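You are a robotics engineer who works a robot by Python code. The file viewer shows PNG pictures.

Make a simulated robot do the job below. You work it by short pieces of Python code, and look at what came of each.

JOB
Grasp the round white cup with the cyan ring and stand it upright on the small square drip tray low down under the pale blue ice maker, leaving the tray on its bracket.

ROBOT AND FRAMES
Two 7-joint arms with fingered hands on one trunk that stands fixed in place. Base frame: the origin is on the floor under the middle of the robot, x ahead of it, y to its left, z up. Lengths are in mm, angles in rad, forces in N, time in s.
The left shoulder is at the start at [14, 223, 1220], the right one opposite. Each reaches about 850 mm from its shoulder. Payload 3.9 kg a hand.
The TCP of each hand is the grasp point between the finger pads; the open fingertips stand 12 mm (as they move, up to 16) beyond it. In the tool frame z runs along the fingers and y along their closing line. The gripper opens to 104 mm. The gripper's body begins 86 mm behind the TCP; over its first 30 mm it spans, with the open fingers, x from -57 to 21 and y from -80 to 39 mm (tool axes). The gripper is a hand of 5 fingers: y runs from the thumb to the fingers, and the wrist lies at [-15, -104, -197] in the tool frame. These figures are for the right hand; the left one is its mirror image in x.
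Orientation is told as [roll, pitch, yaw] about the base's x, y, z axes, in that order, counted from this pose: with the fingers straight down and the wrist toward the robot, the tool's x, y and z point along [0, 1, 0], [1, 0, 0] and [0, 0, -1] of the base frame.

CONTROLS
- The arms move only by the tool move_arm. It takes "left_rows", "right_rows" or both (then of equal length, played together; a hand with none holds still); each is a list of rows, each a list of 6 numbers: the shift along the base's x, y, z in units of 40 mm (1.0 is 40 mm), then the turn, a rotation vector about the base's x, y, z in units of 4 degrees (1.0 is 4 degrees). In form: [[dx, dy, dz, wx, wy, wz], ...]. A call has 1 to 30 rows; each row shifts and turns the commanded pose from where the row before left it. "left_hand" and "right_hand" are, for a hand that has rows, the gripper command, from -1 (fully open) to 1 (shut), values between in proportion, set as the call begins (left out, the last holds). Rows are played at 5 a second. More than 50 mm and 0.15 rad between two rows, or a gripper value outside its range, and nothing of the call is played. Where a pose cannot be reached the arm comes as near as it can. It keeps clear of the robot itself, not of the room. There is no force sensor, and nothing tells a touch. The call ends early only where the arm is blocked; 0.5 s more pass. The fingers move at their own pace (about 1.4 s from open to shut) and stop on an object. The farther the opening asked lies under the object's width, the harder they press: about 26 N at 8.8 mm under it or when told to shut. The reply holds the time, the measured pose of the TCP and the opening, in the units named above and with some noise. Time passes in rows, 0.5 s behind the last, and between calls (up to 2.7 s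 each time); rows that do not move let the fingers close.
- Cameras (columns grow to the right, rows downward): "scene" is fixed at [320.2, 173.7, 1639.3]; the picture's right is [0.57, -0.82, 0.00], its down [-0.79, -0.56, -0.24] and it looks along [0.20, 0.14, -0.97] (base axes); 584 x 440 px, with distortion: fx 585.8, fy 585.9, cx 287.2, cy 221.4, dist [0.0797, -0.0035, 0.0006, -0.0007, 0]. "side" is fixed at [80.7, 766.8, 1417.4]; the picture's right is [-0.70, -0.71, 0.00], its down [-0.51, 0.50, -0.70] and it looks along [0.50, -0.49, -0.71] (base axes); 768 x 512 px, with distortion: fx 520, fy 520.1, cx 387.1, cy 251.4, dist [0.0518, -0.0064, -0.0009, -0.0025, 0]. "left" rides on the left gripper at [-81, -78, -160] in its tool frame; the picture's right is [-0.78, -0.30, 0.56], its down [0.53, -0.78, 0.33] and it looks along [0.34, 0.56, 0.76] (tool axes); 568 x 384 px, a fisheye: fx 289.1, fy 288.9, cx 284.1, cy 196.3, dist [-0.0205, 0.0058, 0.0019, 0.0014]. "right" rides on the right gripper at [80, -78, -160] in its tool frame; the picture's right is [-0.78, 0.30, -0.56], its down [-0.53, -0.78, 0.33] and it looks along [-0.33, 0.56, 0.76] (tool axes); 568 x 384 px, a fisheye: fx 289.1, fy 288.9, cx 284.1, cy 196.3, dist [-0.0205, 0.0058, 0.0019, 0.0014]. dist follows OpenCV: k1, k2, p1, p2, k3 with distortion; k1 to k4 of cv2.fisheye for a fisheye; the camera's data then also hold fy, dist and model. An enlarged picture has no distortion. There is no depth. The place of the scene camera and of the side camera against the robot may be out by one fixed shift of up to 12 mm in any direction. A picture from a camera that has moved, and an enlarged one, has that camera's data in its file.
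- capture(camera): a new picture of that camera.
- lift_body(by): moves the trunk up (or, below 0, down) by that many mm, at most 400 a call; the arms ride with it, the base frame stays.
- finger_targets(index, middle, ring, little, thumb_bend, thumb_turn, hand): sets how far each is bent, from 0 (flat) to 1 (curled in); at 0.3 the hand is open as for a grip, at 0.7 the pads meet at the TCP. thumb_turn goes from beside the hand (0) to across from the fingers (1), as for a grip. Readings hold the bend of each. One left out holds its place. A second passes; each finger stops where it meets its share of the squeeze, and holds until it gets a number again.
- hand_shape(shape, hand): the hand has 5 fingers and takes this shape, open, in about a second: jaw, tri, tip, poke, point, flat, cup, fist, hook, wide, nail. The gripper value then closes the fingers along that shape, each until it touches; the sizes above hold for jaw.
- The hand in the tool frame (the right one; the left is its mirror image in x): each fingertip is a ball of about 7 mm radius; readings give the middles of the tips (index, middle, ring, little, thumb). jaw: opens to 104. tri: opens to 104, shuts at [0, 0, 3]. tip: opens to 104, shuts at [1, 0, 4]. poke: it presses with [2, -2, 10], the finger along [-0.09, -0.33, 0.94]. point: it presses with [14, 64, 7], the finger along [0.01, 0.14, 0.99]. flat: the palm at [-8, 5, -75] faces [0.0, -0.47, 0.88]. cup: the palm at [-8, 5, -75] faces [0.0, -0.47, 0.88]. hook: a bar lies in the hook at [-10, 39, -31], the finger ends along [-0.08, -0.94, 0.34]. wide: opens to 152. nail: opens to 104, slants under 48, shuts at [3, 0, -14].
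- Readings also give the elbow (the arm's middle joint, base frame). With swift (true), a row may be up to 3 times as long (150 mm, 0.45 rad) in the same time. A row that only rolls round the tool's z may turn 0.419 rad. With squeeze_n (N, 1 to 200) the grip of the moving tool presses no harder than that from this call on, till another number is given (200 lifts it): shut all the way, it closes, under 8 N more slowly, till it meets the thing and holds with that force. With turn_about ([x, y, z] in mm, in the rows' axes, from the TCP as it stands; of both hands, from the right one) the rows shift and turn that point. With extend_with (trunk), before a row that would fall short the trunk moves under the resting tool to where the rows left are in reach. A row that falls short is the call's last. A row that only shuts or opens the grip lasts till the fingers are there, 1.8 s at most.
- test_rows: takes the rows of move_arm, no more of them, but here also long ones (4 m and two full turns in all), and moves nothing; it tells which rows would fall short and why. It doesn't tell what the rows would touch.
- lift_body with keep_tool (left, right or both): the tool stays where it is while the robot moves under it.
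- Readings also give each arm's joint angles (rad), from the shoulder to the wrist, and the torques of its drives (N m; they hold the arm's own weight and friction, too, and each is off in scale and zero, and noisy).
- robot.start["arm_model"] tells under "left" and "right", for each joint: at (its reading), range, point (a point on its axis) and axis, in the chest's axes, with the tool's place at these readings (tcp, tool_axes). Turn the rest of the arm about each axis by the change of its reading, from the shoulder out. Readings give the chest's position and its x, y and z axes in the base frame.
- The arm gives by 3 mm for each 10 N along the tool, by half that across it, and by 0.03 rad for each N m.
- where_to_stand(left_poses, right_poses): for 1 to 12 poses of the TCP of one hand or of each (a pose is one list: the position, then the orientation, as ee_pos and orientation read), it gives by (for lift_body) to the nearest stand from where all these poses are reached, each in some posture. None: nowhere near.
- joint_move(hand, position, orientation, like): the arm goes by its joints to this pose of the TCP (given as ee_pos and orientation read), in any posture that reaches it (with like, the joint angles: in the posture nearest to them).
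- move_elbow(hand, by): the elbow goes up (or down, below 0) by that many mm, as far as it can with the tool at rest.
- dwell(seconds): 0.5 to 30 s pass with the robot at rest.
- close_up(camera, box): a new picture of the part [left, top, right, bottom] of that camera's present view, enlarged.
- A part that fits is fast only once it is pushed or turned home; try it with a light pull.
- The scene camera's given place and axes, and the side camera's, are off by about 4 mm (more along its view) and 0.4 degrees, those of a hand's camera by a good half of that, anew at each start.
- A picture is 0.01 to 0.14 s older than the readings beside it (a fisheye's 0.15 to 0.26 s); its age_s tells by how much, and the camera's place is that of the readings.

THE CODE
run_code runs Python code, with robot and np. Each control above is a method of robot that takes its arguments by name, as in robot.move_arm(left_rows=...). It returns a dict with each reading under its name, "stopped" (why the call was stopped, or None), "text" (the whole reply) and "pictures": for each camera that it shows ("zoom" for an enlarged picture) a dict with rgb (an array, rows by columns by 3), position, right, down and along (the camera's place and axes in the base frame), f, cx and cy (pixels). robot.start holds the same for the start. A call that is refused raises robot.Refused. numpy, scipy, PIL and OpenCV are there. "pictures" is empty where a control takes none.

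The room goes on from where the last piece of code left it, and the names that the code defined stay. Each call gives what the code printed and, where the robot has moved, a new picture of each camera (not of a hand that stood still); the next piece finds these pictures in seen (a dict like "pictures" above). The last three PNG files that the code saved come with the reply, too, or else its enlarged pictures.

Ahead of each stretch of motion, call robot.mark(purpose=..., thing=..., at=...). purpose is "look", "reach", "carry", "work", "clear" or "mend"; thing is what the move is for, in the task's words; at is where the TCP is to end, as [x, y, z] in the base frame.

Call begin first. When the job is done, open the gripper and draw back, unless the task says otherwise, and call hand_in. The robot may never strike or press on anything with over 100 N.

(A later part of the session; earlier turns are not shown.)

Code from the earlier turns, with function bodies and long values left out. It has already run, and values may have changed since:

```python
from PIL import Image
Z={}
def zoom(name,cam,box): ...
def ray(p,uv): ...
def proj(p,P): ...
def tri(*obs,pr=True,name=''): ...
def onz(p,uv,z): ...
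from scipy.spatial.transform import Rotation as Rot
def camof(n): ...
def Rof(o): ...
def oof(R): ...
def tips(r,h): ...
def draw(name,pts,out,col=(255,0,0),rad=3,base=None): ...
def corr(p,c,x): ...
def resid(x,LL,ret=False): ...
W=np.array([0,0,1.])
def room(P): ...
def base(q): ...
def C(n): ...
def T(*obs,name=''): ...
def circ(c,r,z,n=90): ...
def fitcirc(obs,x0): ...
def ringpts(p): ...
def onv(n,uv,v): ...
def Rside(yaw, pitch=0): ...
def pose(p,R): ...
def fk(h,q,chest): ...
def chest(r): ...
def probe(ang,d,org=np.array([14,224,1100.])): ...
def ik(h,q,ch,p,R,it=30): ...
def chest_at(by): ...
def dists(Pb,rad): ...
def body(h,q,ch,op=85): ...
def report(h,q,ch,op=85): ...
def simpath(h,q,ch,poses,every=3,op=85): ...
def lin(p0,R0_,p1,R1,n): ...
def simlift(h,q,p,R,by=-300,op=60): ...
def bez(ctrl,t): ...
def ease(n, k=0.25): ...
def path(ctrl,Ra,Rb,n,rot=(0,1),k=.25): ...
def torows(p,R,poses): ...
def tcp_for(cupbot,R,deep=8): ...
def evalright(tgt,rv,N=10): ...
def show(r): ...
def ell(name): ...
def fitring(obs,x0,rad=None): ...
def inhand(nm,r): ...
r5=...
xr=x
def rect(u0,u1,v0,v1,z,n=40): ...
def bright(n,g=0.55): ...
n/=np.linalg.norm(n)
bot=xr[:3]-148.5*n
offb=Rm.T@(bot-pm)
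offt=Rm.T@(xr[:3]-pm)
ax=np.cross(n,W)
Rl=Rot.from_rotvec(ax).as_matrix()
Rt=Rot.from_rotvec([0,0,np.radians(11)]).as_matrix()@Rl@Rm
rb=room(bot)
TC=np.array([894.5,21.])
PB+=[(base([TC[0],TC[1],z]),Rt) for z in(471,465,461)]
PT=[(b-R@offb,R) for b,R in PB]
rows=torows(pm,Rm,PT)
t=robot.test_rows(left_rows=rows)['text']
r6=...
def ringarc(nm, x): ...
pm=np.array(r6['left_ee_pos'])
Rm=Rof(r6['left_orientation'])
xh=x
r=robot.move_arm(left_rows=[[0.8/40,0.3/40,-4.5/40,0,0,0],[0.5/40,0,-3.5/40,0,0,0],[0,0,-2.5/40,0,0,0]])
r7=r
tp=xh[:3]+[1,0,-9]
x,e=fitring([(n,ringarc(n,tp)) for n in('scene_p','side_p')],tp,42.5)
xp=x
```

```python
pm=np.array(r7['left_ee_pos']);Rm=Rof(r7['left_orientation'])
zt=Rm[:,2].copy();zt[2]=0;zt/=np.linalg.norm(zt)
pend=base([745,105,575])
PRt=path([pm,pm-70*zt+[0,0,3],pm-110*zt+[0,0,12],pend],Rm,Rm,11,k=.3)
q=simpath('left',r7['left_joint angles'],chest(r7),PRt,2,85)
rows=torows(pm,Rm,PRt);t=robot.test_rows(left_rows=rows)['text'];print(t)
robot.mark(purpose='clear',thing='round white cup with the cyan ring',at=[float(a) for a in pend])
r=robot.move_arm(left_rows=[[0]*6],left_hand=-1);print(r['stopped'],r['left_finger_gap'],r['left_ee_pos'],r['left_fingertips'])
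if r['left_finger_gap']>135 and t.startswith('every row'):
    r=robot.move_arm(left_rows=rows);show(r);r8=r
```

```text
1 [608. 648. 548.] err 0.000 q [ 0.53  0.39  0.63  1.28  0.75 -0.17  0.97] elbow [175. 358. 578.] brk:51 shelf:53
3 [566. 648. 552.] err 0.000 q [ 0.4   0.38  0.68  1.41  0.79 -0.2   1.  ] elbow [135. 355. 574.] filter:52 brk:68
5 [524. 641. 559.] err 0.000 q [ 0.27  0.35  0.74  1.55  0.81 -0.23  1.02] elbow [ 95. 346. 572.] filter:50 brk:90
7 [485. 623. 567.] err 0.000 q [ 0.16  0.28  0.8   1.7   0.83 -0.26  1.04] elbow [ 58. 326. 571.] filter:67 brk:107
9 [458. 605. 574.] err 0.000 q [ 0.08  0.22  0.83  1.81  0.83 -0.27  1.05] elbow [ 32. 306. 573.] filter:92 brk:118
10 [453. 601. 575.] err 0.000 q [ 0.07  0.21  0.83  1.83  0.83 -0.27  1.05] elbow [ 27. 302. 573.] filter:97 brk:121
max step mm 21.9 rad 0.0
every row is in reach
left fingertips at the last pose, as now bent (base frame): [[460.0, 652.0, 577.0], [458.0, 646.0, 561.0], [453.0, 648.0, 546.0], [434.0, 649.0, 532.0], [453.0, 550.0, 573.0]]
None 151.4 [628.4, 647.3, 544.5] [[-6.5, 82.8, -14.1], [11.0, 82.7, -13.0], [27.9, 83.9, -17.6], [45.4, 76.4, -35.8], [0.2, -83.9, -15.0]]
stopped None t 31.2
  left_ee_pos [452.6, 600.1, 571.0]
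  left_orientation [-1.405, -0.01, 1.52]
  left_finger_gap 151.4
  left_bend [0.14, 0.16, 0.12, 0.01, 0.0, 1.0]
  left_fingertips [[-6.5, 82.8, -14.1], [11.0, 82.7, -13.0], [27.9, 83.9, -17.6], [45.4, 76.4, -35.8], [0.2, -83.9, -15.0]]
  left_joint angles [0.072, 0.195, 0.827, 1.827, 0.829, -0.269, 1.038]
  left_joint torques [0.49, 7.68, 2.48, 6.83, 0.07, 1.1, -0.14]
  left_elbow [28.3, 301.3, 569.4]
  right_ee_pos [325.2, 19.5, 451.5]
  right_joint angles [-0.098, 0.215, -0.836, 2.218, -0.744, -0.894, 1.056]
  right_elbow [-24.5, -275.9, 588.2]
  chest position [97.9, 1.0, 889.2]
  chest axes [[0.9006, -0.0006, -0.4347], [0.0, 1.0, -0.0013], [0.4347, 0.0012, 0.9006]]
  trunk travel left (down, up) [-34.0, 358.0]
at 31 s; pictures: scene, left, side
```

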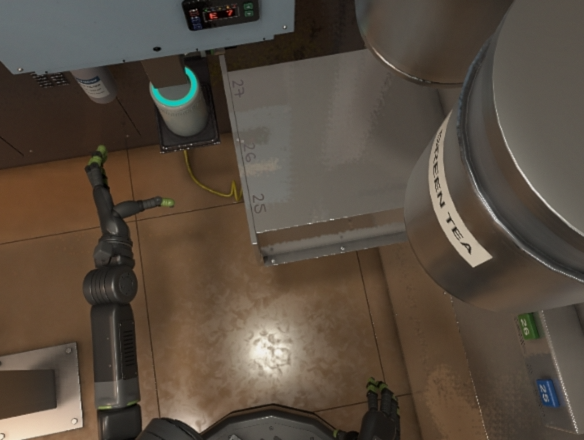

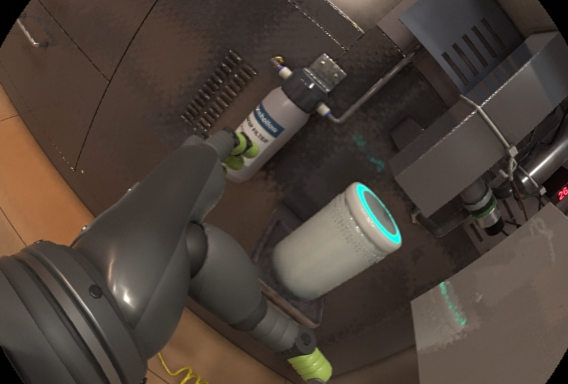

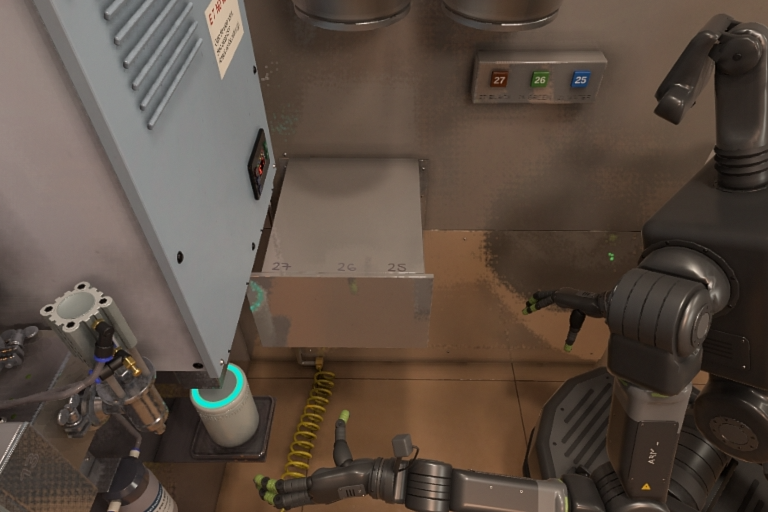

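```python
zoom('side_f','side',[170,350,300,470]);zoom('scene_f','scene',[130,55,235,160])
x,e=fitring([(n,ringarc(n,xp[:3])) for n in('scene_f','side_f')],xp[:3],42.5);print(x.round(3),e,room(x[:3]))
for i,n in enumerate(['side_f','scene_f']):
    im=draw(C(n),rect(827.5,962,-38.3,80.4,461),None,rad=1,base=bright(n,.7));Image.fromarray(im).save(f'/workdir/c{i}.png')
zoom('left_f','left',[230,160,420,340])
```

```text
side_f {'position': array([  80.7,  766.8, 1417.4]), 'right': array([-0.6996, -0.7146,  0.    ]), 'down': array([-0.5107,  0.5   , -0.6995]), 'along': array([ 0.4998, -0.4893, -0.7147]), 'f': 2238.2, 'cx': 1030.0, 'cy': -419.8, 'age_s': 0.108, 'rgb': (512, 768, 3)}
scene_f {'position': array([ 320.2,  173.7, 1639.3]), 'right': array([ 0.5743, -0.8186,  0.    ]), 'down': array([-0.7949, -0.5577, -0.239 ]), 'along': array([ 0.1957,  0.1373, -0.971 ]), 'f': 2487.5, 'cx': 733.4, 'cy': 701.7, 'age_s': 0.089, 'rgb': (443, 584, 3)}
[ 6.18849e+02  6.45761e+02  6.01341e+02  6.00000e-03 -7.00000e-03
  4.26000e+01] 0.17288230803486668 [894.21401884  19.02998125 601.34109317]
left_f {'position': array([304.7, 529.2, 678. ]), 'right': array([ 0.6616, -0.336 ,  0.6703]), 'down': array([ 0.1998, -0.7826, -0.5895]), 'along': array([ 0.7228,  0.5239, -0.4508]), 'f': 732.4, 'cx': 152.5, 'cy': 114.4, 'age_s': 0.235, 'rgb': (568, 568, 3)}
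at 31 s; pictures: c0.png, c1.png, z_left_f.png
```

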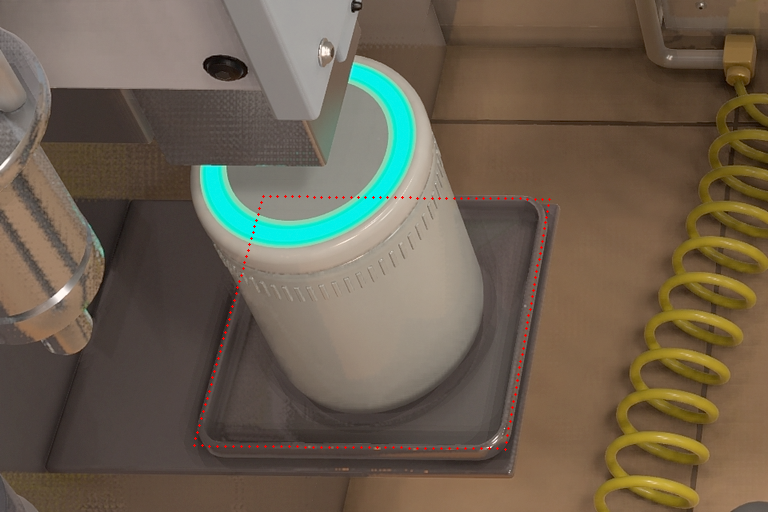

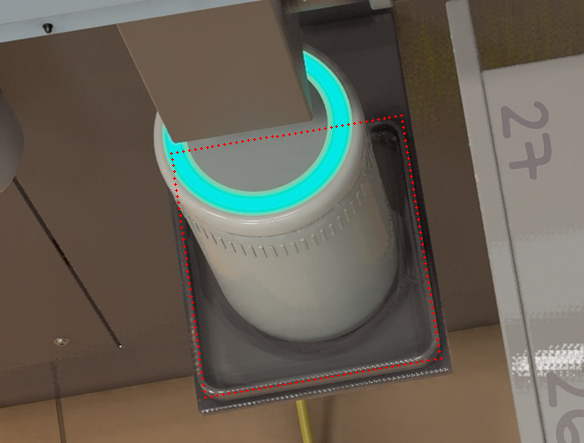

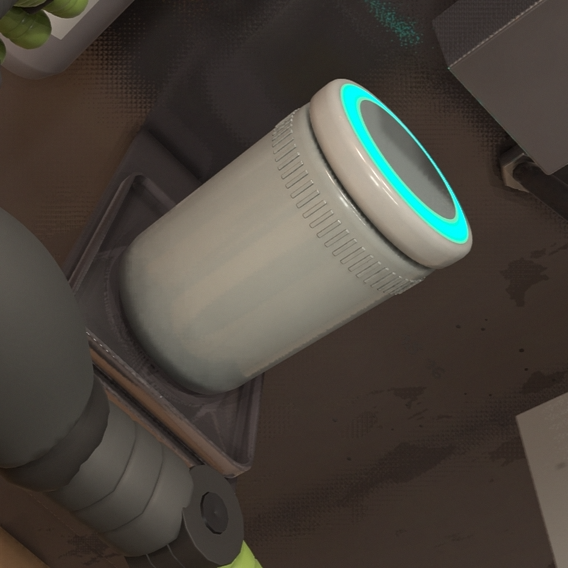

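Request:
hand_in()

```text
Handed in.
```

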